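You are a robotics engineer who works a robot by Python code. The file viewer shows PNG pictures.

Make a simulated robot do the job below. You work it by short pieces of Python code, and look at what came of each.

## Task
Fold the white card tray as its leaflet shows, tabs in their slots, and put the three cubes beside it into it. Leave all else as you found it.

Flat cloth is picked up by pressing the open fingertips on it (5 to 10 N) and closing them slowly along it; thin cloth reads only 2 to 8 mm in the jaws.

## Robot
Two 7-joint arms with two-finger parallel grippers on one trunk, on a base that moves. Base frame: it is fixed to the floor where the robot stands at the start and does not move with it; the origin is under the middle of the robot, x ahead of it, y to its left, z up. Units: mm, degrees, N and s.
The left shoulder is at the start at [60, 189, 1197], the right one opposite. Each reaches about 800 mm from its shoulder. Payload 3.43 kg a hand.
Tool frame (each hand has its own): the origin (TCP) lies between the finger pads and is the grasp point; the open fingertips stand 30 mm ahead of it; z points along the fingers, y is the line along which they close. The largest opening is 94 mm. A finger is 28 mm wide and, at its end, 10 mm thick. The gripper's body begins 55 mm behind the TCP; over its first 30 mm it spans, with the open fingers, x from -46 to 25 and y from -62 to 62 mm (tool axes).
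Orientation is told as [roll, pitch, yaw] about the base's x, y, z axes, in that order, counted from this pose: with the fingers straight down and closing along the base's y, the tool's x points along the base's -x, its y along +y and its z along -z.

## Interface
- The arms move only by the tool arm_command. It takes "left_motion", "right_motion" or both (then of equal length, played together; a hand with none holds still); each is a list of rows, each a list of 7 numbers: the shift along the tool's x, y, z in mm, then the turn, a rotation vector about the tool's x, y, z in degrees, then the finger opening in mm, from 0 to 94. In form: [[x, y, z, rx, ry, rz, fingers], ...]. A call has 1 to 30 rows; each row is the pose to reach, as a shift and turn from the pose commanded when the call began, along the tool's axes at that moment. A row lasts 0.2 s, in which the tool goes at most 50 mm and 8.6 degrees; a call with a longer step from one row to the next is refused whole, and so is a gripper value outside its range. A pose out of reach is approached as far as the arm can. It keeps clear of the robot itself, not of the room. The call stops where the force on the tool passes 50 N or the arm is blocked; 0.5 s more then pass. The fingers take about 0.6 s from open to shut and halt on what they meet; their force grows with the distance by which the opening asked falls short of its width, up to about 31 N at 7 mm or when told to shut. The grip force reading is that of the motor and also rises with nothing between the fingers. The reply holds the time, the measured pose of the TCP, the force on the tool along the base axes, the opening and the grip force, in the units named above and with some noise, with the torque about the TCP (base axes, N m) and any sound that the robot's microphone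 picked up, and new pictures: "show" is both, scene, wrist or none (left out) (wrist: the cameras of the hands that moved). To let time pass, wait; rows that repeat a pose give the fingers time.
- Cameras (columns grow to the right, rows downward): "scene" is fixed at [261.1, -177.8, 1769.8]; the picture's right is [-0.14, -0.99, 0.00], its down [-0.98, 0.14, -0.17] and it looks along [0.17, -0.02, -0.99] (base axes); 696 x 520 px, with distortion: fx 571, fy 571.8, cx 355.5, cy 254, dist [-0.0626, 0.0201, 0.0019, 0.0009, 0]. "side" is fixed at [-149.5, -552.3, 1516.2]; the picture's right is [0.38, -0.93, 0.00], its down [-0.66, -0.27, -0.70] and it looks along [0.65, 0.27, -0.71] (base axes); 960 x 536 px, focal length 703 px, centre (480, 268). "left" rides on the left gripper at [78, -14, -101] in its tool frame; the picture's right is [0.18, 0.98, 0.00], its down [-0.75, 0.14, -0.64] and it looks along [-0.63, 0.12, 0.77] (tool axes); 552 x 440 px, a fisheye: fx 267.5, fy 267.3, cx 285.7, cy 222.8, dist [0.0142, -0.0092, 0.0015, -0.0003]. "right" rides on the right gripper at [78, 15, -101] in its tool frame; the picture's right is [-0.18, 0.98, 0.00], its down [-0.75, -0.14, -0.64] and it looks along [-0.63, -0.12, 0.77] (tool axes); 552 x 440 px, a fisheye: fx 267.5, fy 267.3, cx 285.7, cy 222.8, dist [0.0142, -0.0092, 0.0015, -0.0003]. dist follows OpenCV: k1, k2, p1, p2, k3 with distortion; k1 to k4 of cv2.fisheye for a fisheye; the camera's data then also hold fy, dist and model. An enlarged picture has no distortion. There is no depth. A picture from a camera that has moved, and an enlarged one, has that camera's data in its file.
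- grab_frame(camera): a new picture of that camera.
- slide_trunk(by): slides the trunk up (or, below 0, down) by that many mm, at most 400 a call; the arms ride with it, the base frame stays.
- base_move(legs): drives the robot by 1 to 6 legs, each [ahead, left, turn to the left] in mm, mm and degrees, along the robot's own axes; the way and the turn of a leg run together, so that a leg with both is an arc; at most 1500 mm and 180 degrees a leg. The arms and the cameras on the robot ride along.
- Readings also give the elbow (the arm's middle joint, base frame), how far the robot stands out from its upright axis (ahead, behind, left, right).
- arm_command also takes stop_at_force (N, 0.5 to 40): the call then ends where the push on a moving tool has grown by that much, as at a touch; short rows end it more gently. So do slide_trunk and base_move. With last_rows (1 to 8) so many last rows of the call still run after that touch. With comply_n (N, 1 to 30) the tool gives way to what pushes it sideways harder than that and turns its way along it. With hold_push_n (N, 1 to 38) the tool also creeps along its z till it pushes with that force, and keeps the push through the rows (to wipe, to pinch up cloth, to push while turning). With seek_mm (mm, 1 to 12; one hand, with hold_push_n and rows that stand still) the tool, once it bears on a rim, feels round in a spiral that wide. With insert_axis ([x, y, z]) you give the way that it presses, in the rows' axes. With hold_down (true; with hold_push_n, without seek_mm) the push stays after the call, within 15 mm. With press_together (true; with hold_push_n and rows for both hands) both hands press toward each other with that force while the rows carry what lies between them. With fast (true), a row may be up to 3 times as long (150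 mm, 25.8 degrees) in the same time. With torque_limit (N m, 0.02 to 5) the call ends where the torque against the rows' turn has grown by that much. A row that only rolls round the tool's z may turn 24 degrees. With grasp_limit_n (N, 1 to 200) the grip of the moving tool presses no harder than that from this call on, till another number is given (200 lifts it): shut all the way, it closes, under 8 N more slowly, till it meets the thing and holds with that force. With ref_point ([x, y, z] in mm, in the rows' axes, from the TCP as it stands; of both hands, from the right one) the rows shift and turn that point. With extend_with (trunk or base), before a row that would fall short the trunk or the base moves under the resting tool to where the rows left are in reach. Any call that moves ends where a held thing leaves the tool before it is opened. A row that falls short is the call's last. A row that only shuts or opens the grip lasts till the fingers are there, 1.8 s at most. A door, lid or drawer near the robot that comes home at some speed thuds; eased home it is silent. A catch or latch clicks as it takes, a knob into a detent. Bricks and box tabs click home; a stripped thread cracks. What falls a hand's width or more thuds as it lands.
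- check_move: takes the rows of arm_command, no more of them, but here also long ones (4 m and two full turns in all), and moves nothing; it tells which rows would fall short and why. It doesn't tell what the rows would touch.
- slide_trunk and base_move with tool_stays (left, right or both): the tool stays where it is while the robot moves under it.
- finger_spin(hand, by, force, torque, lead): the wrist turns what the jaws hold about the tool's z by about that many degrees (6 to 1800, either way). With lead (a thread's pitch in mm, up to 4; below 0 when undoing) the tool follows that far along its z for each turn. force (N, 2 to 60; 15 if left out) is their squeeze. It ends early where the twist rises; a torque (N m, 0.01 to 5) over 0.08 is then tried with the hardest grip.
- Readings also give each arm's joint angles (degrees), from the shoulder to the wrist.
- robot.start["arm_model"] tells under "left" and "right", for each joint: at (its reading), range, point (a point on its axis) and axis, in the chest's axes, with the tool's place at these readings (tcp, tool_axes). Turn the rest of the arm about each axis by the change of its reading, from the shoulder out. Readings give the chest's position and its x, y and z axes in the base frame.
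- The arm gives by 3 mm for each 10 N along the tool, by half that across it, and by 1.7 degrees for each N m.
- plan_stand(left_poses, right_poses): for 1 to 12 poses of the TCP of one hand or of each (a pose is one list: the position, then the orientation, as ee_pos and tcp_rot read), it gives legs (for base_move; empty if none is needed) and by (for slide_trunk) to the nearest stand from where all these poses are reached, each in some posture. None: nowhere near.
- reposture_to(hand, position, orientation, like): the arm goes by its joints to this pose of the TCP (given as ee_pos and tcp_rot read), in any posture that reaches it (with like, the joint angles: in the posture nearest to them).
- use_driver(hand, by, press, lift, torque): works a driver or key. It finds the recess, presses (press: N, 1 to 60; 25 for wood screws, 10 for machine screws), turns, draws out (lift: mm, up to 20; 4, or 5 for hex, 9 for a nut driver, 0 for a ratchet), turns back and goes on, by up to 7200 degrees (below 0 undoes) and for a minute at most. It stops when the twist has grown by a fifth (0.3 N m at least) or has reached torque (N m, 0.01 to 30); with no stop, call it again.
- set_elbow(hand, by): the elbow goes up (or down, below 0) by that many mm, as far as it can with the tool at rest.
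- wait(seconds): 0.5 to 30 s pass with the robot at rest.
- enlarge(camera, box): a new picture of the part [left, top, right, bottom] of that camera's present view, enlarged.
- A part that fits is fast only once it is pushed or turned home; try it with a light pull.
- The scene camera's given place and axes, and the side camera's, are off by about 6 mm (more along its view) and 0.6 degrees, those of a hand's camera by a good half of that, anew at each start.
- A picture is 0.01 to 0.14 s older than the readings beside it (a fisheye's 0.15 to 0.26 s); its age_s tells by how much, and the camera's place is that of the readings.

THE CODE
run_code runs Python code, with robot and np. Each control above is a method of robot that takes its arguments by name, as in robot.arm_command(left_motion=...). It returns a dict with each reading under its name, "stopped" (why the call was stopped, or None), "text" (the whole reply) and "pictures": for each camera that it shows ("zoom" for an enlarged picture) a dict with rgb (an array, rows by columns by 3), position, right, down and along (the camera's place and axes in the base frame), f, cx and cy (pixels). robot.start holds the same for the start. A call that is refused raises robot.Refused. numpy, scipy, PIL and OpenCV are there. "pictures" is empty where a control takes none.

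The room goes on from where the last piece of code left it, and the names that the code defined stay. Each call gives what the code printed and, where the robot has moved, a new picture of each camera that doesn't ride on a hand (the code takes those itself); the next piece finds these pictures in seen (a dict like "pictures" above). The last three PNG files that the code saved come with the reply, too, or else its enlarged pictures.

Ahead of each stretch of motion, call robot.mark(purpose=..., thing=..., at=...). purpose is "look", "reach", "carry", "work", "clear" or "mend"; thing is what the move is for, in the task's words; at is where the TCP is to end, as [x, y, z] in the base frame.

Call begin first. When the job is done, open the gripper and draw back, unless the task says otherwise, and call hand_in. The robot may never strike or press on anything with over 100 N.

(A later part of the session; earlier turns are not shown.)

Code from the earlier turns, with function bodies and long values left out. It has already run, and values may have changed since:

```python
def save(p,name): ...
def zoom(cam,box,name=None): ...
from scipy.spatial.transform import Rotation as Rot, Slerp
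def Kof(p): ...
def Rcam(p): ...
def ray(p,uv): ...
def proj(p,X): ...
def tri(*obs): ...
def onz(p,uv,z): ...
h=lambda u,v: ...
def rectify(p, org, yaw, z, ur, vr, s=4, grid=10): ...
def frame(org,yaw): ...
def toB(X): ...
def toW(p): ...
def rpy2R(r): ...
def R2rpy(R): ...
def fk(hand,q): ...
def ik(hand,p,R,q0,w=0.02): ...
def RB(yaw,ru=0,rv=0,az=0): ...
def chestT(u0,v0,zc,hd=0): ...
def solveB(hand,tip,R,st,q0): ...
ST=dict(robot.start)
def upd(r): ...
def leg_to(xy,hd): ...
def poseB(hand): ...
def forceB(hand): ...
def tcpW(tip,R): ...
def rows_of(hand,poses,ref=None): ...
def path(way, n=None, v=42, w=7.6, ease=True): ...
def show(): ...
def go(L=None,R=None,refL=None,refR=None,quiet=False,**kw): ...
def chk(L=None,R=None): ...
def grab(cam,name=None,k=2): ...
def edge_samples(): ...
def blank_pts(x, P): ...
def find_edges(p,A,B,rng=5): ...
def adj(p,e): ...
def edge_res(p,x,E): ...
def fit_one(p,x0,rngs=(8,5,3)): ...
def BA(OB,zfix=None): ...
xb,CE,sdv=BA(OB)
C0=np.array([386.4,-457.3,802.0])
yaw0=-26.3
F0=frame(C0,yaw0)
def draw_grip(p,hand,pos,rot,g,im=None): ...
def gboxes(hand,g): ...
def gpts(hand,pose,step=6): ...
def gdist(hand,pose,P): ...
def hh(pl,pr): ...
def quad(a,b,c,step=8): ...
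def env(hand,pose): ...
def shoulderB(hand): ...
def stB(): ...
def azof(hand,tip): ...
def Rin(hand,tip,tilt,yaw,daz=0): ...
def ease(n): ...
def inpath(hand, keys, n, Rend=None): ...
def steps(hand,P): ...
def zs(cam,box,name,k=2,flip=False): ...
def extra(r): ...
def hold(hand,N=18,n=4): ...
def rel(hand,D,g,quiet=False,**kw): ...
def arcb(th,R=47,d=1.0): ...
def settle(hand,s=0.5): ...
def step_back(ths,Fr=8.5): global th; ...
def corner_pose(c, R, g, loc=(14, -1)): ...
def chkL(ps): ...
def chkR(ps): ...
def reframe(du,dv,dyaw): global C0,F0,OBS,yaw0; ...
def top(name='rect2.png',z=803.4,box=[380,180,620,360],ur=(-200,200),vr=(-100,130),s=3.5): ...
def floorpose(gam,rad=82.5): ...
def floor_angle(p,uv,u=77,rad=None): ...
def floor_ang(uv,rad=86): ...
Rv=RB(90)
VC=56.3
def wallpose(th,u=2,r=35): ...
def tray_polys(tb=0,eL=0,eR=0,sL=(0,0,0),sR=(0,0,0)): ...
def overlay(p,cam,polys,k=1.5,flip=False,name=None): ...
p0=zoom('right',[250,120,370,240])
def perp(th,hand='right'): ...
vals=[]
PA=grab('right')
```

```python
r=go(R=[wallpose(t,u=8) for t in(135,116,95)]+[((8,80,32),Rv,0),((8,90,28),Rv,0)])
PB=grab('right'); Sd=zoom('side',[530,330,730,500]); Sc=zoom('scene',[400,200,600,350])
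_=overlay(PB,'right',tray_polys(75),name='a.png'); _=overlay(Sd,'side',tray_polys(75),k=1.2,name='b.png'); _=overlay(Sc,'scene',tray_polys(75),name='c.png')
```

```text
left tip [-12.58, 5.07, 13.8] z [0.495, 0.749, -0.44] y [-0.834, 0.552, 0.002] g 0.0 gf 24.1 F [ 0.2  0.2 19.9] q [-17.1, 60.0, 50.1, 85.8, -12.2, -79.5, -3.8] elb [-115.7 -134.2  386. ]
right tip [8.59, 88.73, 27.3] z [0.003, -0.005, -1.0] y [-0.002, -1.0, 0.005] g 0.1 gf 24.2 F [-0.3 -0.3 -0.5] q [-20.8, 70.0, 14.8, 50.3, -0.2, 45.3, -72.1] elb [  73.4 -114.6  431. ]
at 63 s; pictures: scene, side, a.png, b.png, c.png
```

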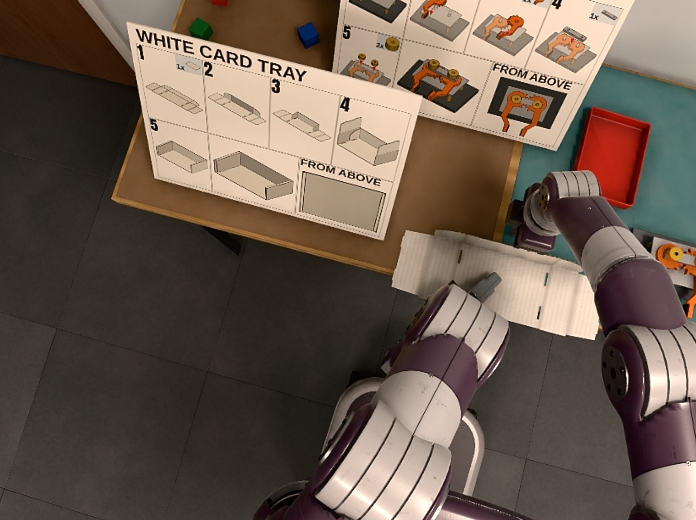

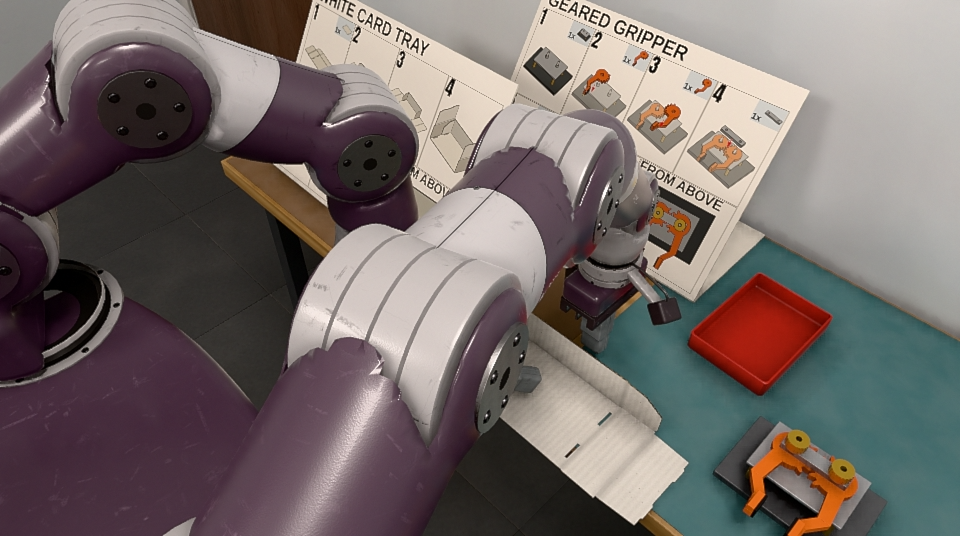

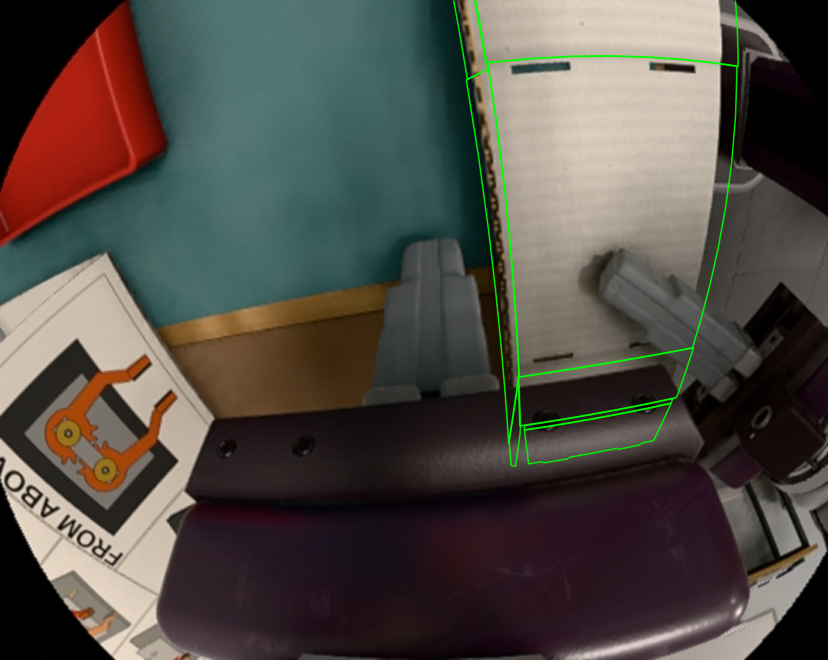

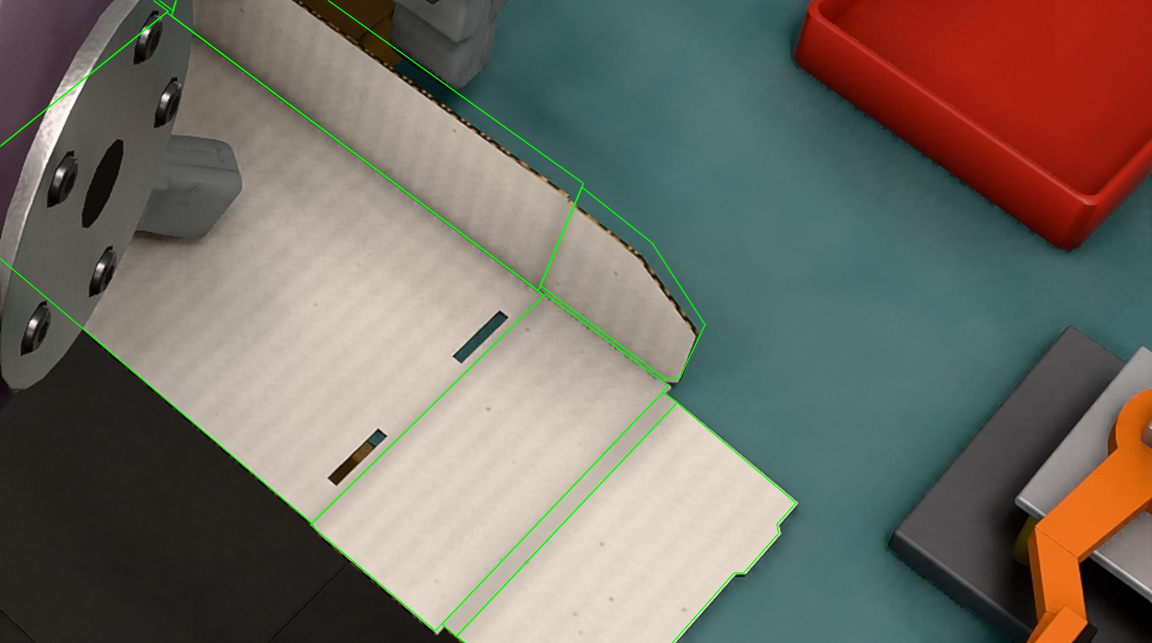

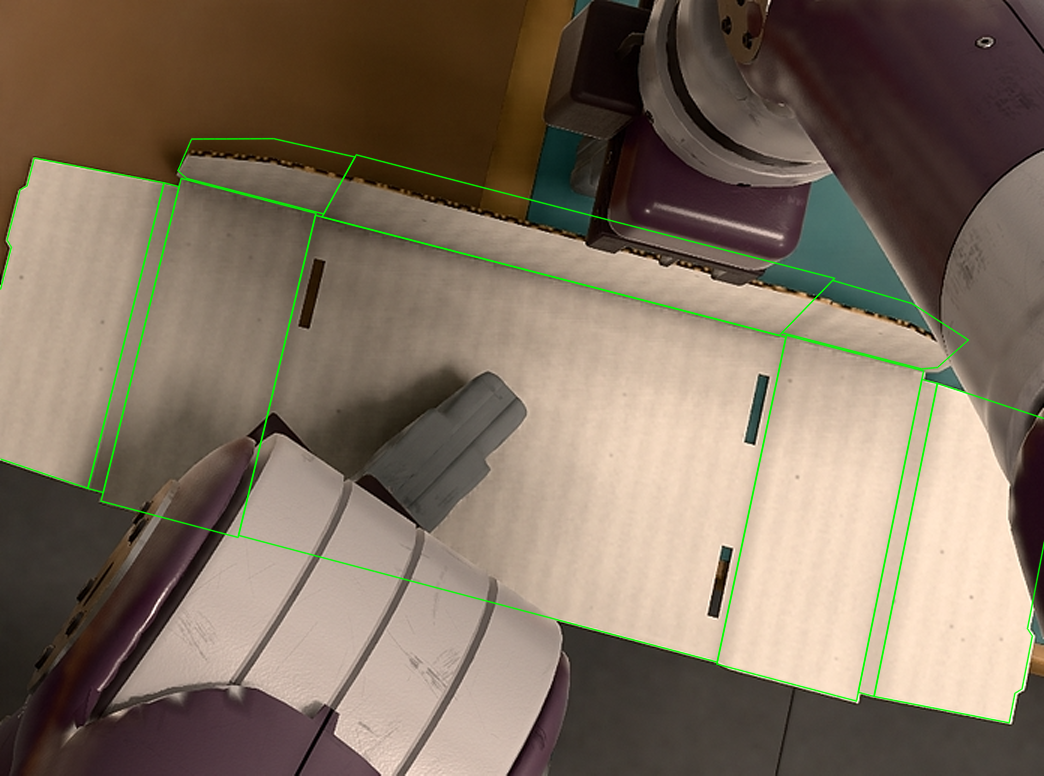

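```python
from matplotlib.path import Path as MPath
```

```text
Traceback (most recent call last):
  File "code52", line 2, in <module>
    from matplotlib.path import Path as MPath
ModuleNotFoundError: No module named 'matplotlib'
at 63 s; pictures: none, as the robot has not moved
```

```python
def polypts(P,step=1.5):
    P=np.array(P); out=[np.linspace(P[i],P[(i+1)%len(P)],int(np.linalg.norm(P[i]-P[(i+1)%len(P)])/step)+2) for i in range(len(P))]
    B=np.vstack(out); c=P.mean(0)
    return np.vstack([B]+[c+(B[::2]-c)*s for s in np.arange(0.06,1,0.06)])
def near_finger_dist(c,R,P):
    # c: middle of the near finger's pad bottom edge; near finger lies on tool +y
    Q=(P-c)@R+[0,0,30]; d=1e9
    for a,b in (([-14,0,5],[14,10,30]),([-15,0,-55],[15,15,5])):
        d=min(d,np.linalg.norm(np.maximum(0,np.maximum(np.array(a)-Q,Q-np.array(b))),axis=1).min())
    return d
def earpose(s,e,R,rc,z,tb=88,far=70,gap=0.8):
    P=polypts(tray_polys(tb,e,e)['earL' if s<0 else 'earR']); a=np.radians(e)
    d=np.array([s*np.cos(a),-np.sin(a),0]); n=np.array([s*np.sin(a),np.cos(a),0])
    for off in np.arange(50,-5,-0.25):
        c=np.array([s*79.2,VC+5,z])+rc*d+off*n
        if near_finger_dist(c,R,P)<=gap: break
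    g=max(0,far-c[1]); g=0 if g<4 else g
    return (c-R[:,1]*g/2,R,g)
def ear_seq(s,tilts,yaw=90):
    es=[0,25,50,75,100,122,142]; out=[]
    for e,tl in zip(es,tilts):
        out.append(earpose(s,e,RB(yaw,rv=tl),rc=np.interp(e,[0,50,90,142],[38,32,30,33]),z=7+14*np.sin(np.radians(abs(tl))),gap=4 if e==0 else .8))
    return out
EL=ear_seq(-1,[18,18,17,15,12,9,6])
for p in EL: print(np.round(p[0],1),round(p[2],1),'near pad v',round(p[0][1]-p[2]/2,1),hh(poseB('left'),p),env('right',p)['L1'])
chkR([((-50,84,16),RB(90,rv=10),0)]+EL)
```

```text
[-117.2   76.8   11.3] 0 near pad v 76.8 (52, 'body', 'body') (78, 'bump')
[-120.4   66.9   11.3] 0 near pad v 66.9 (42, 'body', 'body') (75, 'bump')
[-121.4   62.5   11.1] 15.1 near pad v 54.9 (38, 'body', 'body') (72, 'bump')
[-112.8   54.2   10.6] 31.5 near pad v 38.5 (32, 'body', 'body') (78, 'bump')
[-96.8  48.6   9.9] 42.8 near pad v 27.2 (29, 'body', 'body') (89, 'bump')
[-78.9  47.    9.2] 46.0 near pad v 24.0 (25, 'fing', 'fing') (102, 'bump')
[-62.3  49.7   8.5] 40.6 near pad v 29.4 (18, 'fing', 'fing') (113, 'bump')
every row is in reach
at 63 s; pictures: scene, side
```

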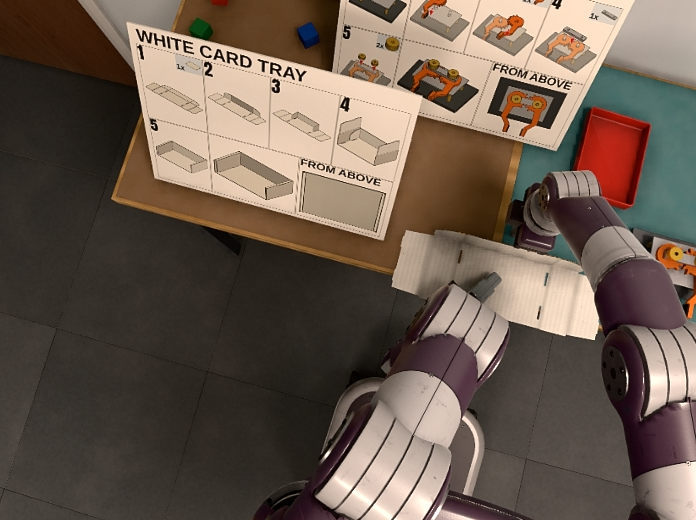

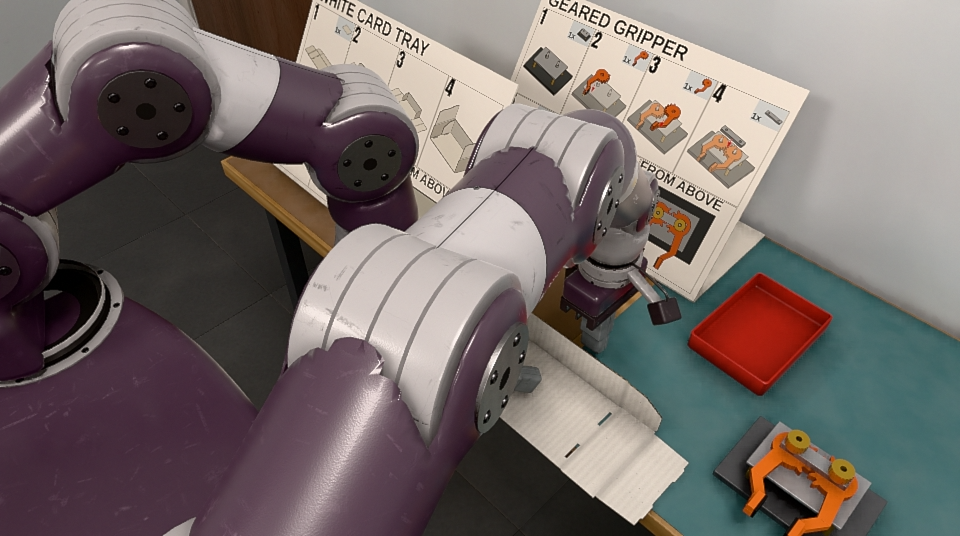

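```python
robot.mark(purpose='work',thing='left ear of the back wall (fold in)',at=tcpW((-48,52,8),RB(90,rv=3)))
P=path([poseB('right'),((-55,86,17),RB(90,rv=10),0),((-112,83,11.5),RB(90,rv=18),0)],n=5)+EL
r=go(R=P)
PB=grab('right','r.png',k=1.5); _=zs('left',[260,60,520,270],'c.png',flip=True,k=1.5)
```

```text
left tip [-11.88, 4.77, 13.1] z [0.497, 0.748, -0.44] y [-0.833, 0.554, 0.001] g 0.0 gf 24.0 F [ 0.4  0.6 19.9] q [-17.0, 60.0, 50.1, 85.8, -12.2, -79.5, -3.9] elb [-115.7 -134.2  386. ]
right tip [-64.7, 52.71, 8.09] z [-0.111, 0.007, -0.994] y [0.001, -1.0, -0.007] g 40.5 gf 0.0 F [-3.   3.8  0.5] q [-27.1, 67.6, 19.0, 54.2, 9.7, 36.5, -73.7] elb [  43.2 -130.   431. ]
at 66 s; pictures: scene, side, r.png, c.png
```

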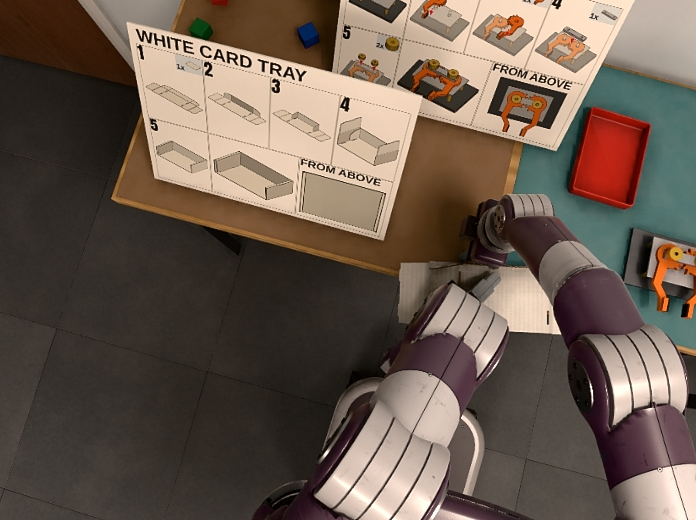

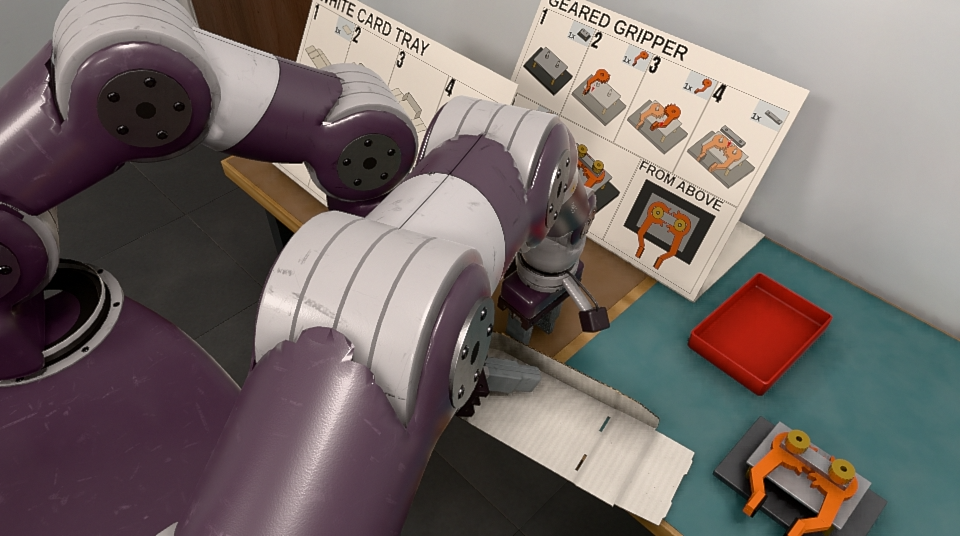

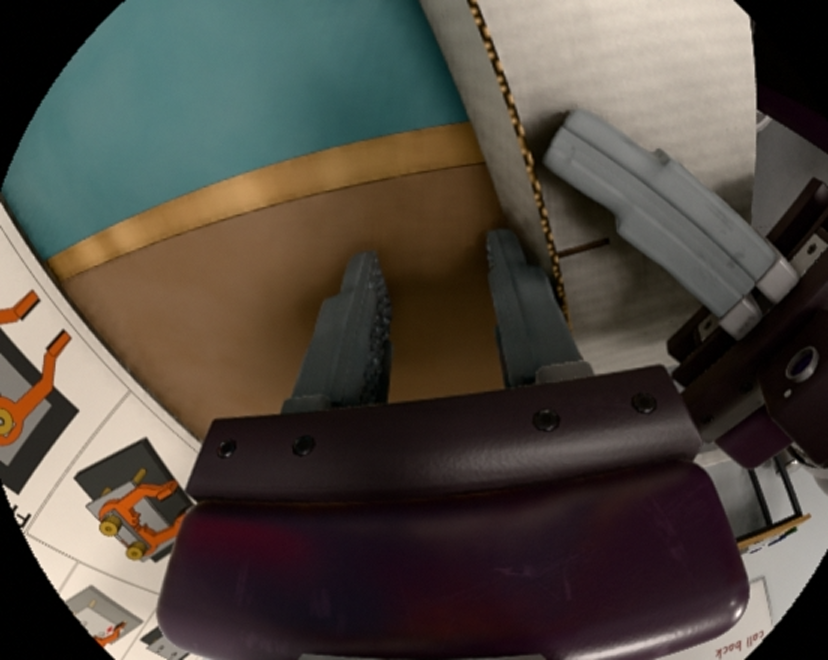

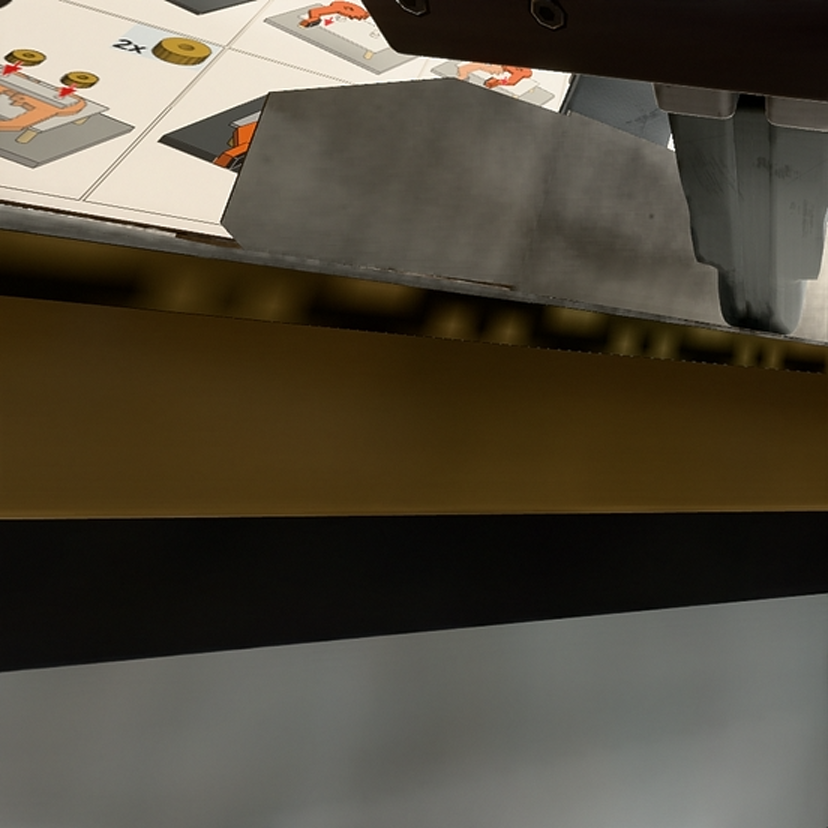

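```python
_=top(vr=(-130,130),box=[380,200,620,380]); _=zs('scene',[395,235,511,322],'b.png',k=1.5); _=zs('left',[380,130,480,210],'c.png',flip=True,k=2)
```

```text
at 66 s; pictures: rect2.png, b.png, c.png
```

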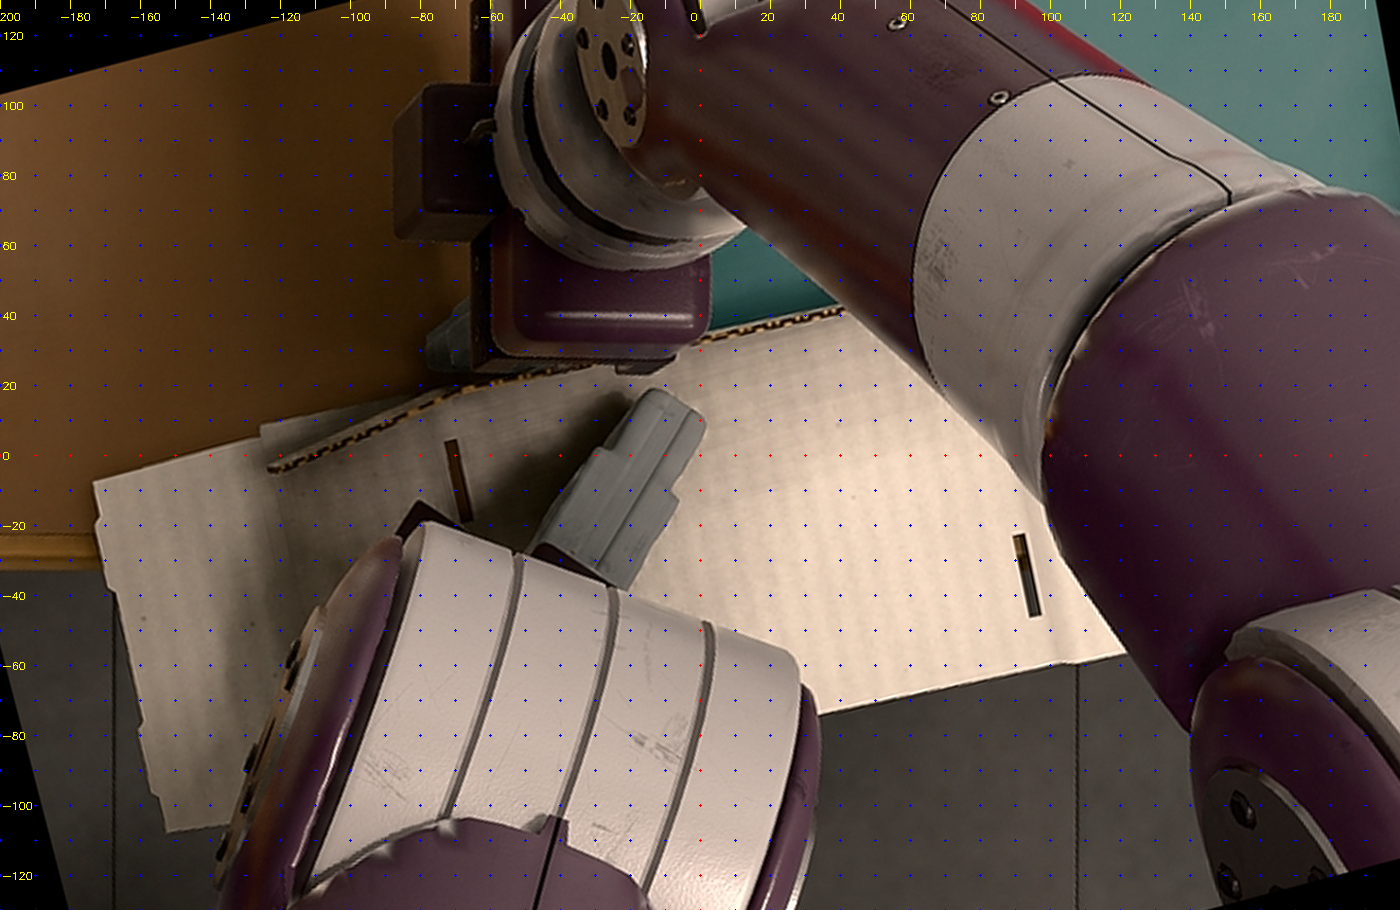

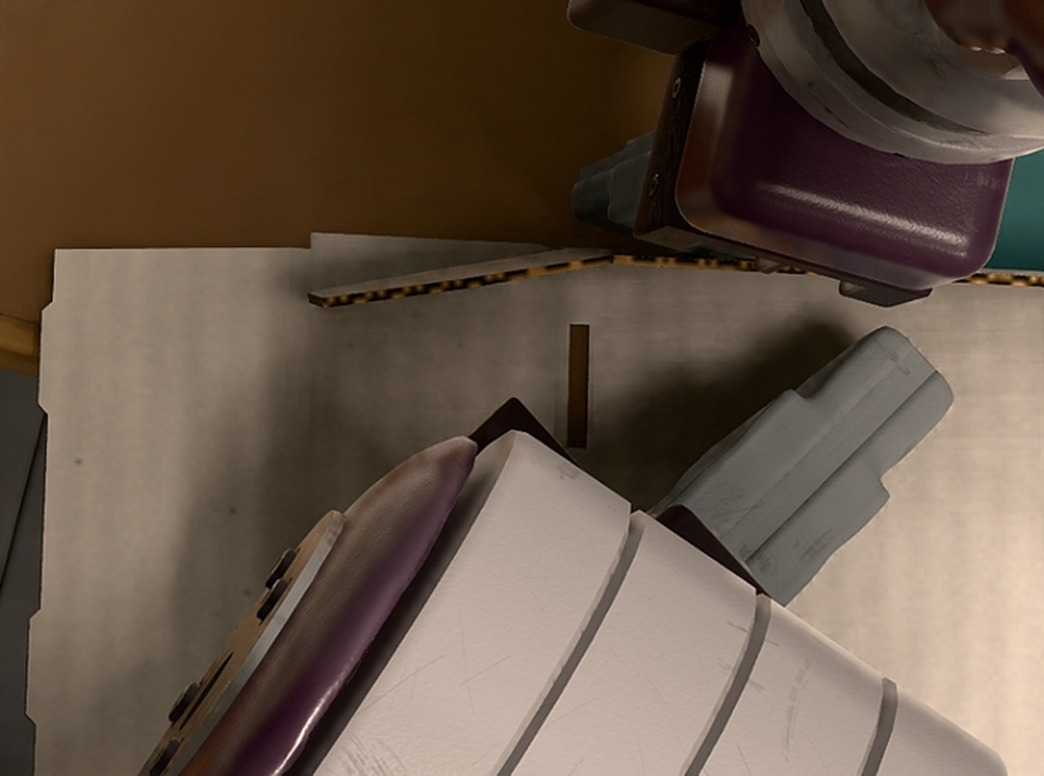

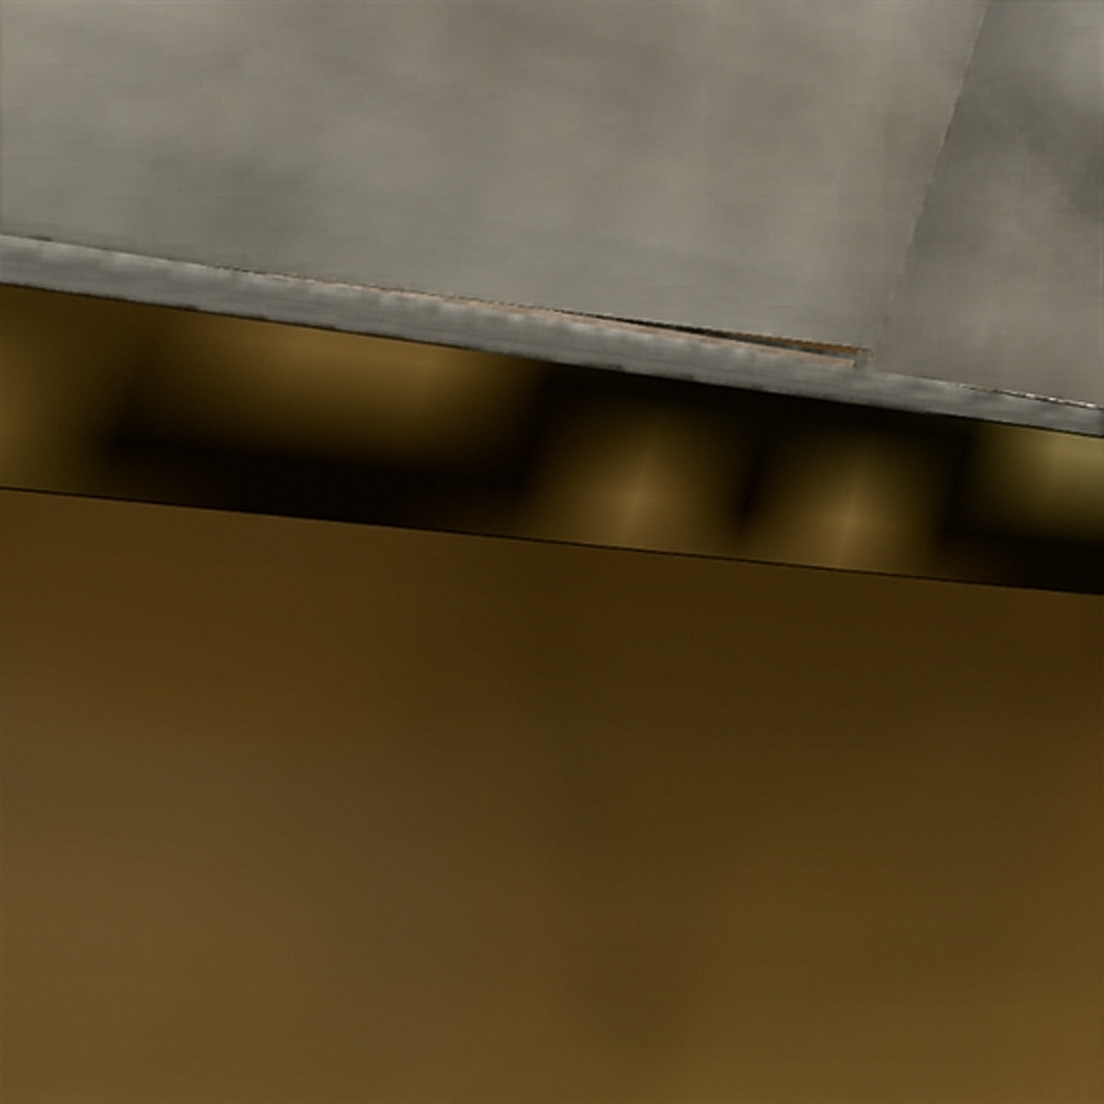

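```python
Sd=zs('side',[460,300,720,530],'a.png',k=1.3); save(rectify(adj(Sd,CE['side']),C0,yaw0,803.4,(-100,220),(-100,140),s=3.5),'rect.png'); _=zs('side',[590,380,700,460],'d.png',k=1.2)
```

```text
at 66 s; pictures: a.png, rect.png, d.png
```

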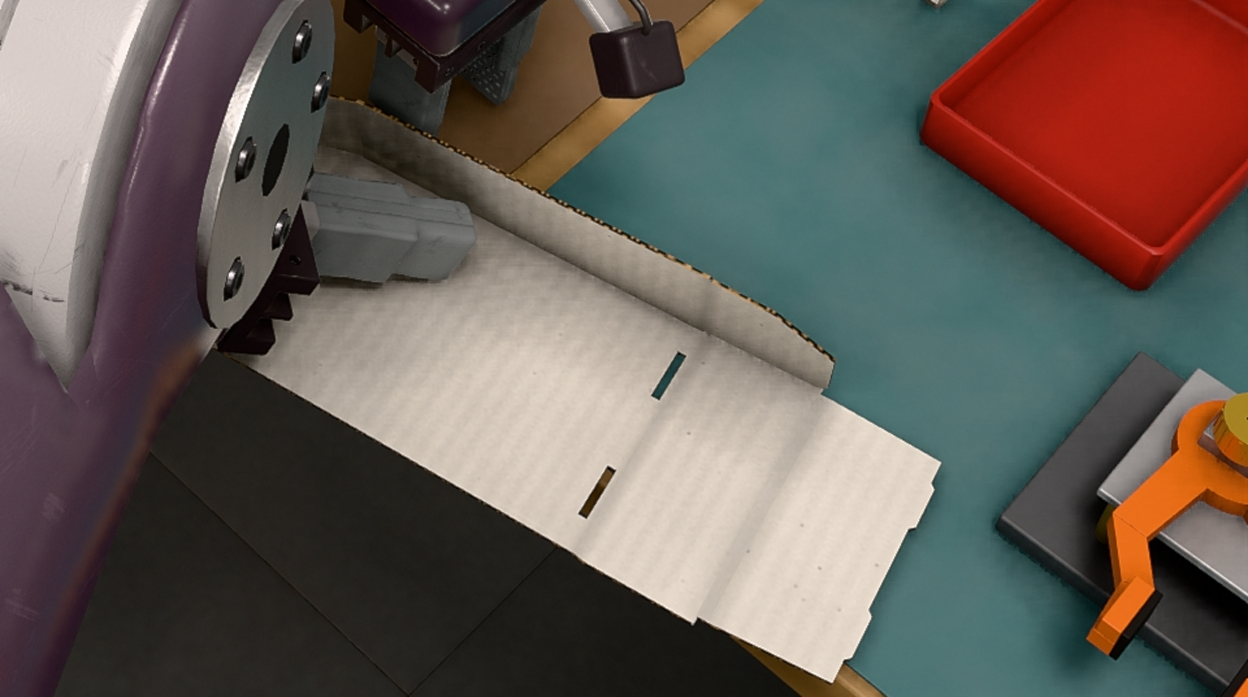

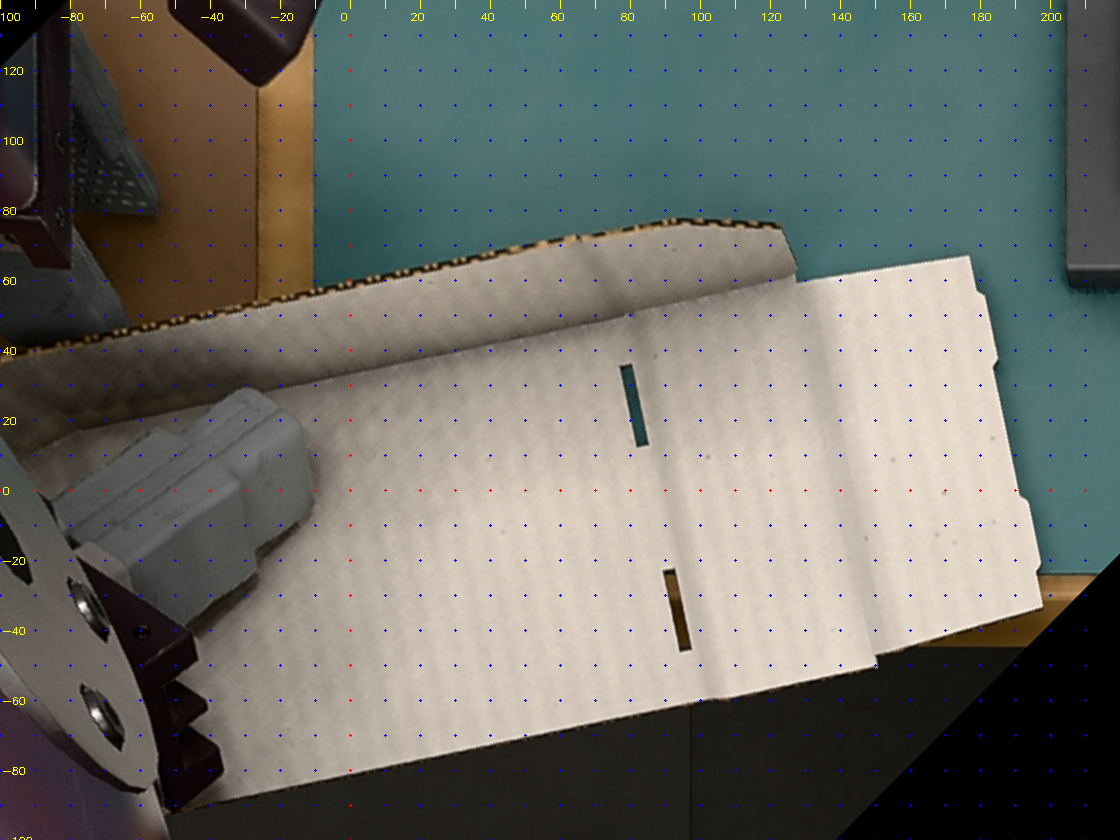

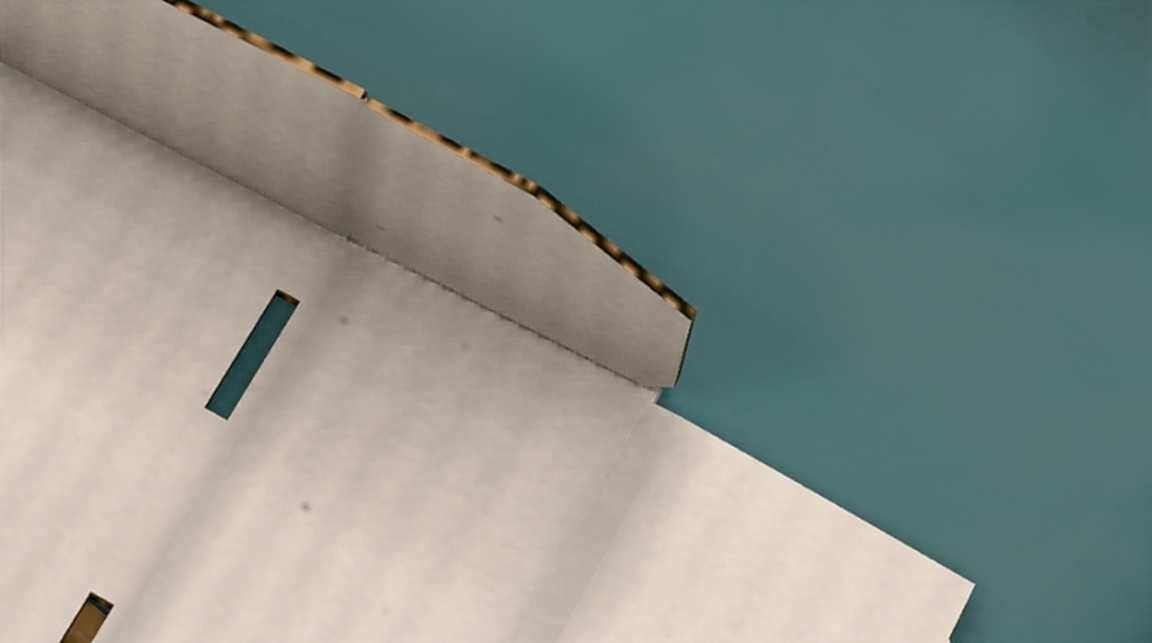

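```python
def Tm(o,a):
    Rz=Rot.from_euler('z',a,degrees=True).as_matrix(); o=np.array([o[0],o[1],0.])
    return lambda t,R,g:(o+Rz@np.array(t,float),Rz@R,g)
T1=Tm((12.5,-20.5),11.6)
RW_R=RB(90,ru=-2.5,rv=15)
way=[poseB('right'),T1((-52,98,22),RB(83,rv=7),32),T1((-12,97,55),RB(88,rv=11),32),T1((38,66,60),RW_R,32),T1((50,61,40),RW_R,30),T1((50,58,11),RW_R,24)]
P=path(way,v=30); print(len(P),[hh(poseB('left'),p)[0] for p in P]); chkR(P)
robot.mark(purpose='mend',thing='back wall of the tray (grip it)',at=tcpW(*way[-1][:2]))
r=go(R=P)
PB=grab('right','r.png',k=1.5); Sd=zs('side',[460,300,720,530],'a.png',k=1.2)
```

```text
8 [31, 33, 41, 44, 48, 52, 45, 46]
every row is in reach
left tip [-11.65, 5.68, 14.5] z [0.495, 0.749, -0.44] y [-0.834, 0.552, 0.002] g 0.0 gf 24.4 F [-0.8 -0.4 20.2] q [-17.0, 60.0, 50.1, 85.8, -12.2, -79.5, -3.9] elb [-115.7 -134.2  386. ]
right tip [51.96, 43.37, 10.72] z [-0.238, -0.101, -0.966] y [0.207, -0.977, 0.051] g 23.3 gf 0.0 F [-0.7 -0.3  0.8] q [-10.2, 62.3, 24.5, 59.1, 22.6, 40.5, -112.5] elb [ 133.8 -115.2  445.1]
at 68 s; pictures: scene, side, r.png, a.png
```

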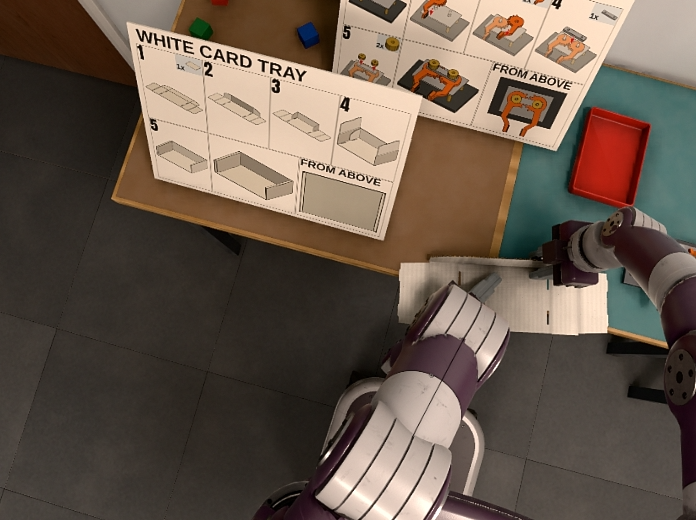

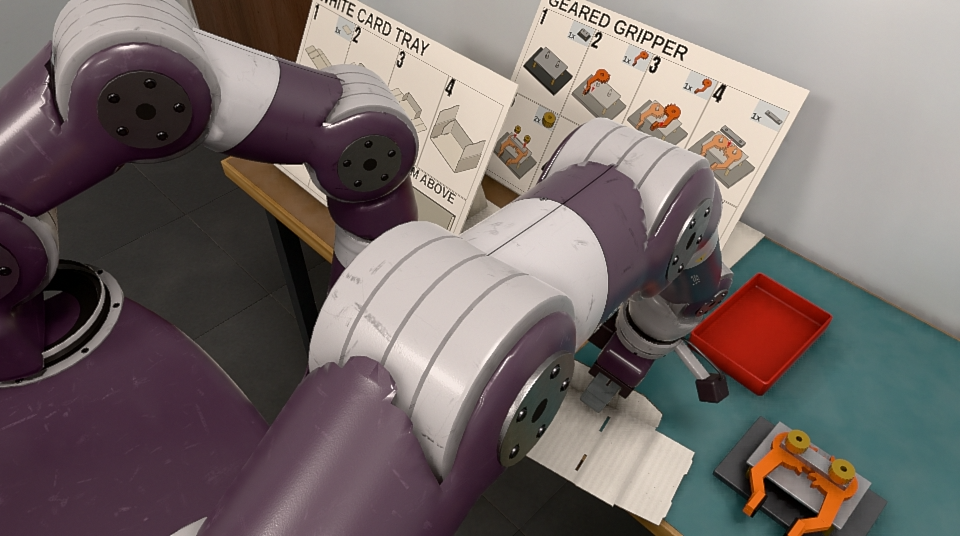

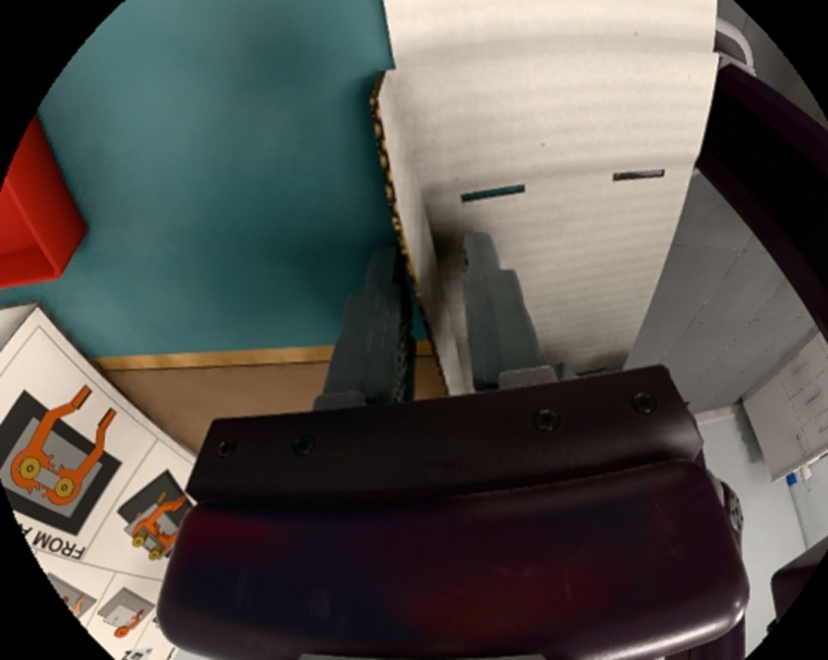

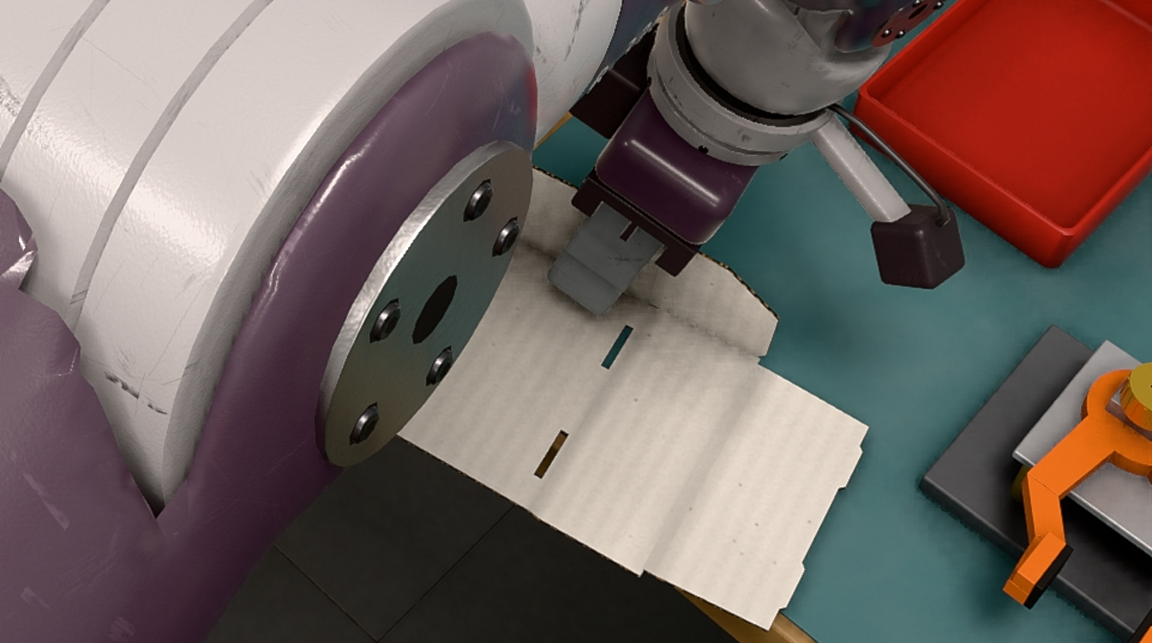

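```python
r=go(R=[T1((51,56.5,11),RW_R,10),T1((51,57,11),RW_R,0),T1((51,57,11),RW_R,0)])
def table_clear(hand,pose,vedge=-33):
    P,N=gpts(hand,pose); m=P[:,1]>vedge
    return round(P[m,2].min()) if m.any() else 99
T2=Tm((6,0),0)
t0=poseB('left')[0]
RE0=RB(-72,rv=-8)
Pl=inpath('left',[(0,*t0,62,-33,-33-azof('left',t0),0),(.2,-22,5,60,52,-38,0,0),(.5,-70,45,88,27,-52,0,0),(.8,-112,90,72,3,-68,0,0),(1,-116,88,20,0,-72,0,0)],13,Rend=RE0)
pr0=poseB('right'); pr0=(pr0[0],pr0[1],0)
Pr=[pr0]*2+path([pr0,T2((51,57,11),RW_R,0)],n=6); Pr+=[Pr[-1]]*5
print(steps('left',Pl),[hh(a,b)[0] for a,b in zip(Pl,Pr)],[env('left',a)['L1'][0] for a in Pl],[table_clear('left',a) for a in Pl]); chk(Pl,Pr)
```

```text
left tip [-11.4, 5.52, 14.5] z [0.494, 0.75, -0.44] y [-0.834, 0.551, 0.004] g 0.0 gf 24.2 F [ 0.2  0.2 19.6] q [-17.0, 60.1, 50.1, 85.8, -12.2, -79.4, -3.9] elb [-115.7 -134.2  386. ]
right tip [50.8, 45.18, 11.91] z [-0.24, -0.093, -0.966] y [0.204, -0.978, 0.044] g 5.7 gf 31.3 F [ 2.7 -2.5  1.8] q [-10.3, 62.6, 24.3, 58.7, 22.6, 40.5, -112.4] elb [ 133.8 -115.2  445.1]
(np.float64(25.0), np.float64(9.6)) [52, 57, 64, 64, 72, 83, 92, 98, 106, 110, 113, 114, 116] [135, 146, 149, 144, 131, 113, 95, 74, 60, 56, 44, 30, 22] [13, 34, 49, 61, 71, 78, 81, 80, 77, 72, 58, 32, 18]
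every row is in reach
at 68 s; pictures: scene, side
```

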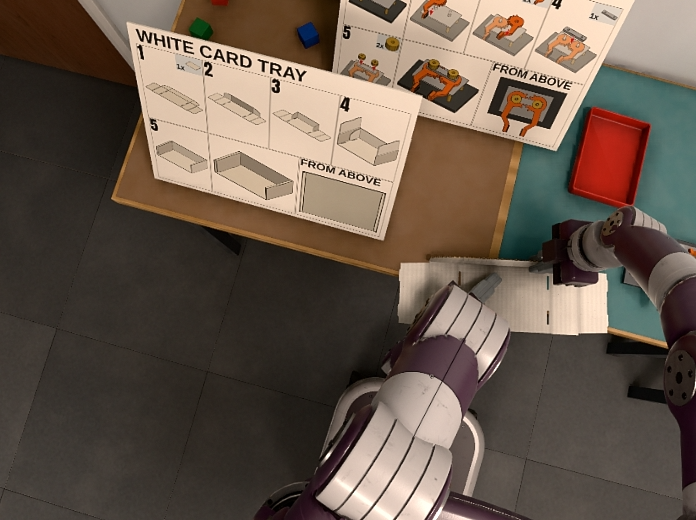

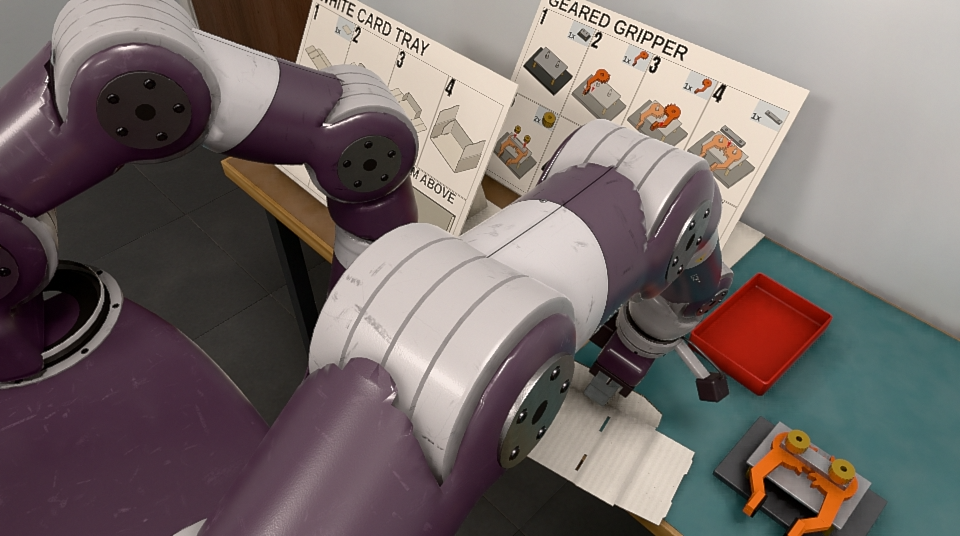

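```python
Pl=inpath('left',[(0,*t0,62,-33,-33-azof('left',t0),0),(.2,-22,5,64,52,-38,0,0),(.5,-70,45,92,27,-52,0,0),(.8,-108,88,76,3,-68,0,0),(1,-110,88,22,0,-72,0,0)],15,Rend=RE0)
Pr=[pr0]*2+path([pr0,T2((51,57,11.9),RW_R,0)],n=7); Pr+=[Pr[-1]]*6
print(steps('left',Pl))
robot.mark(purpose='mend',thing='white card tray (set it straight)',at=tcpW(*Pr[-1][:2]))
r=go(Pl,Pr)
_=top(); PL=grab('left','lf.png',k=1.5); PB=grab('right'); save(rectify(adj(PB,CE['right']),C0,yaw0,802.0,(-100,200),(-80,100),s=3.5),'rect.png')
```

```text
(np.float64(23.2), np.float64(8.2))
left tip [-112.97, 84.74, 12.96] z [0.129, -0.023, -0.991] y [-0.308, 0.949, -0.062] g 0.0 gf 24.0 F [-0.3  0.3 -0.3] q [-4.8, 65.7, 14.1, 66.9, 13.2, 34.3, -74.9] elb [-167.6  -87.   453.1]
right tip [57.04, 58.94, 12.15] z [-0.259, -0.039, -0.965] y [0.005, -0.999, 0.039] g 5.7 gf 31.2 F [-0.2  0.4  2.6] q [-9.0, 61.7, 24.8, 59.7, 25.6, 37.2, -105.0] elb [ 134.9 -112.7  445.7]
at 72 s; pictures: scene, side, rect2.png, lf.png, rect.png
```

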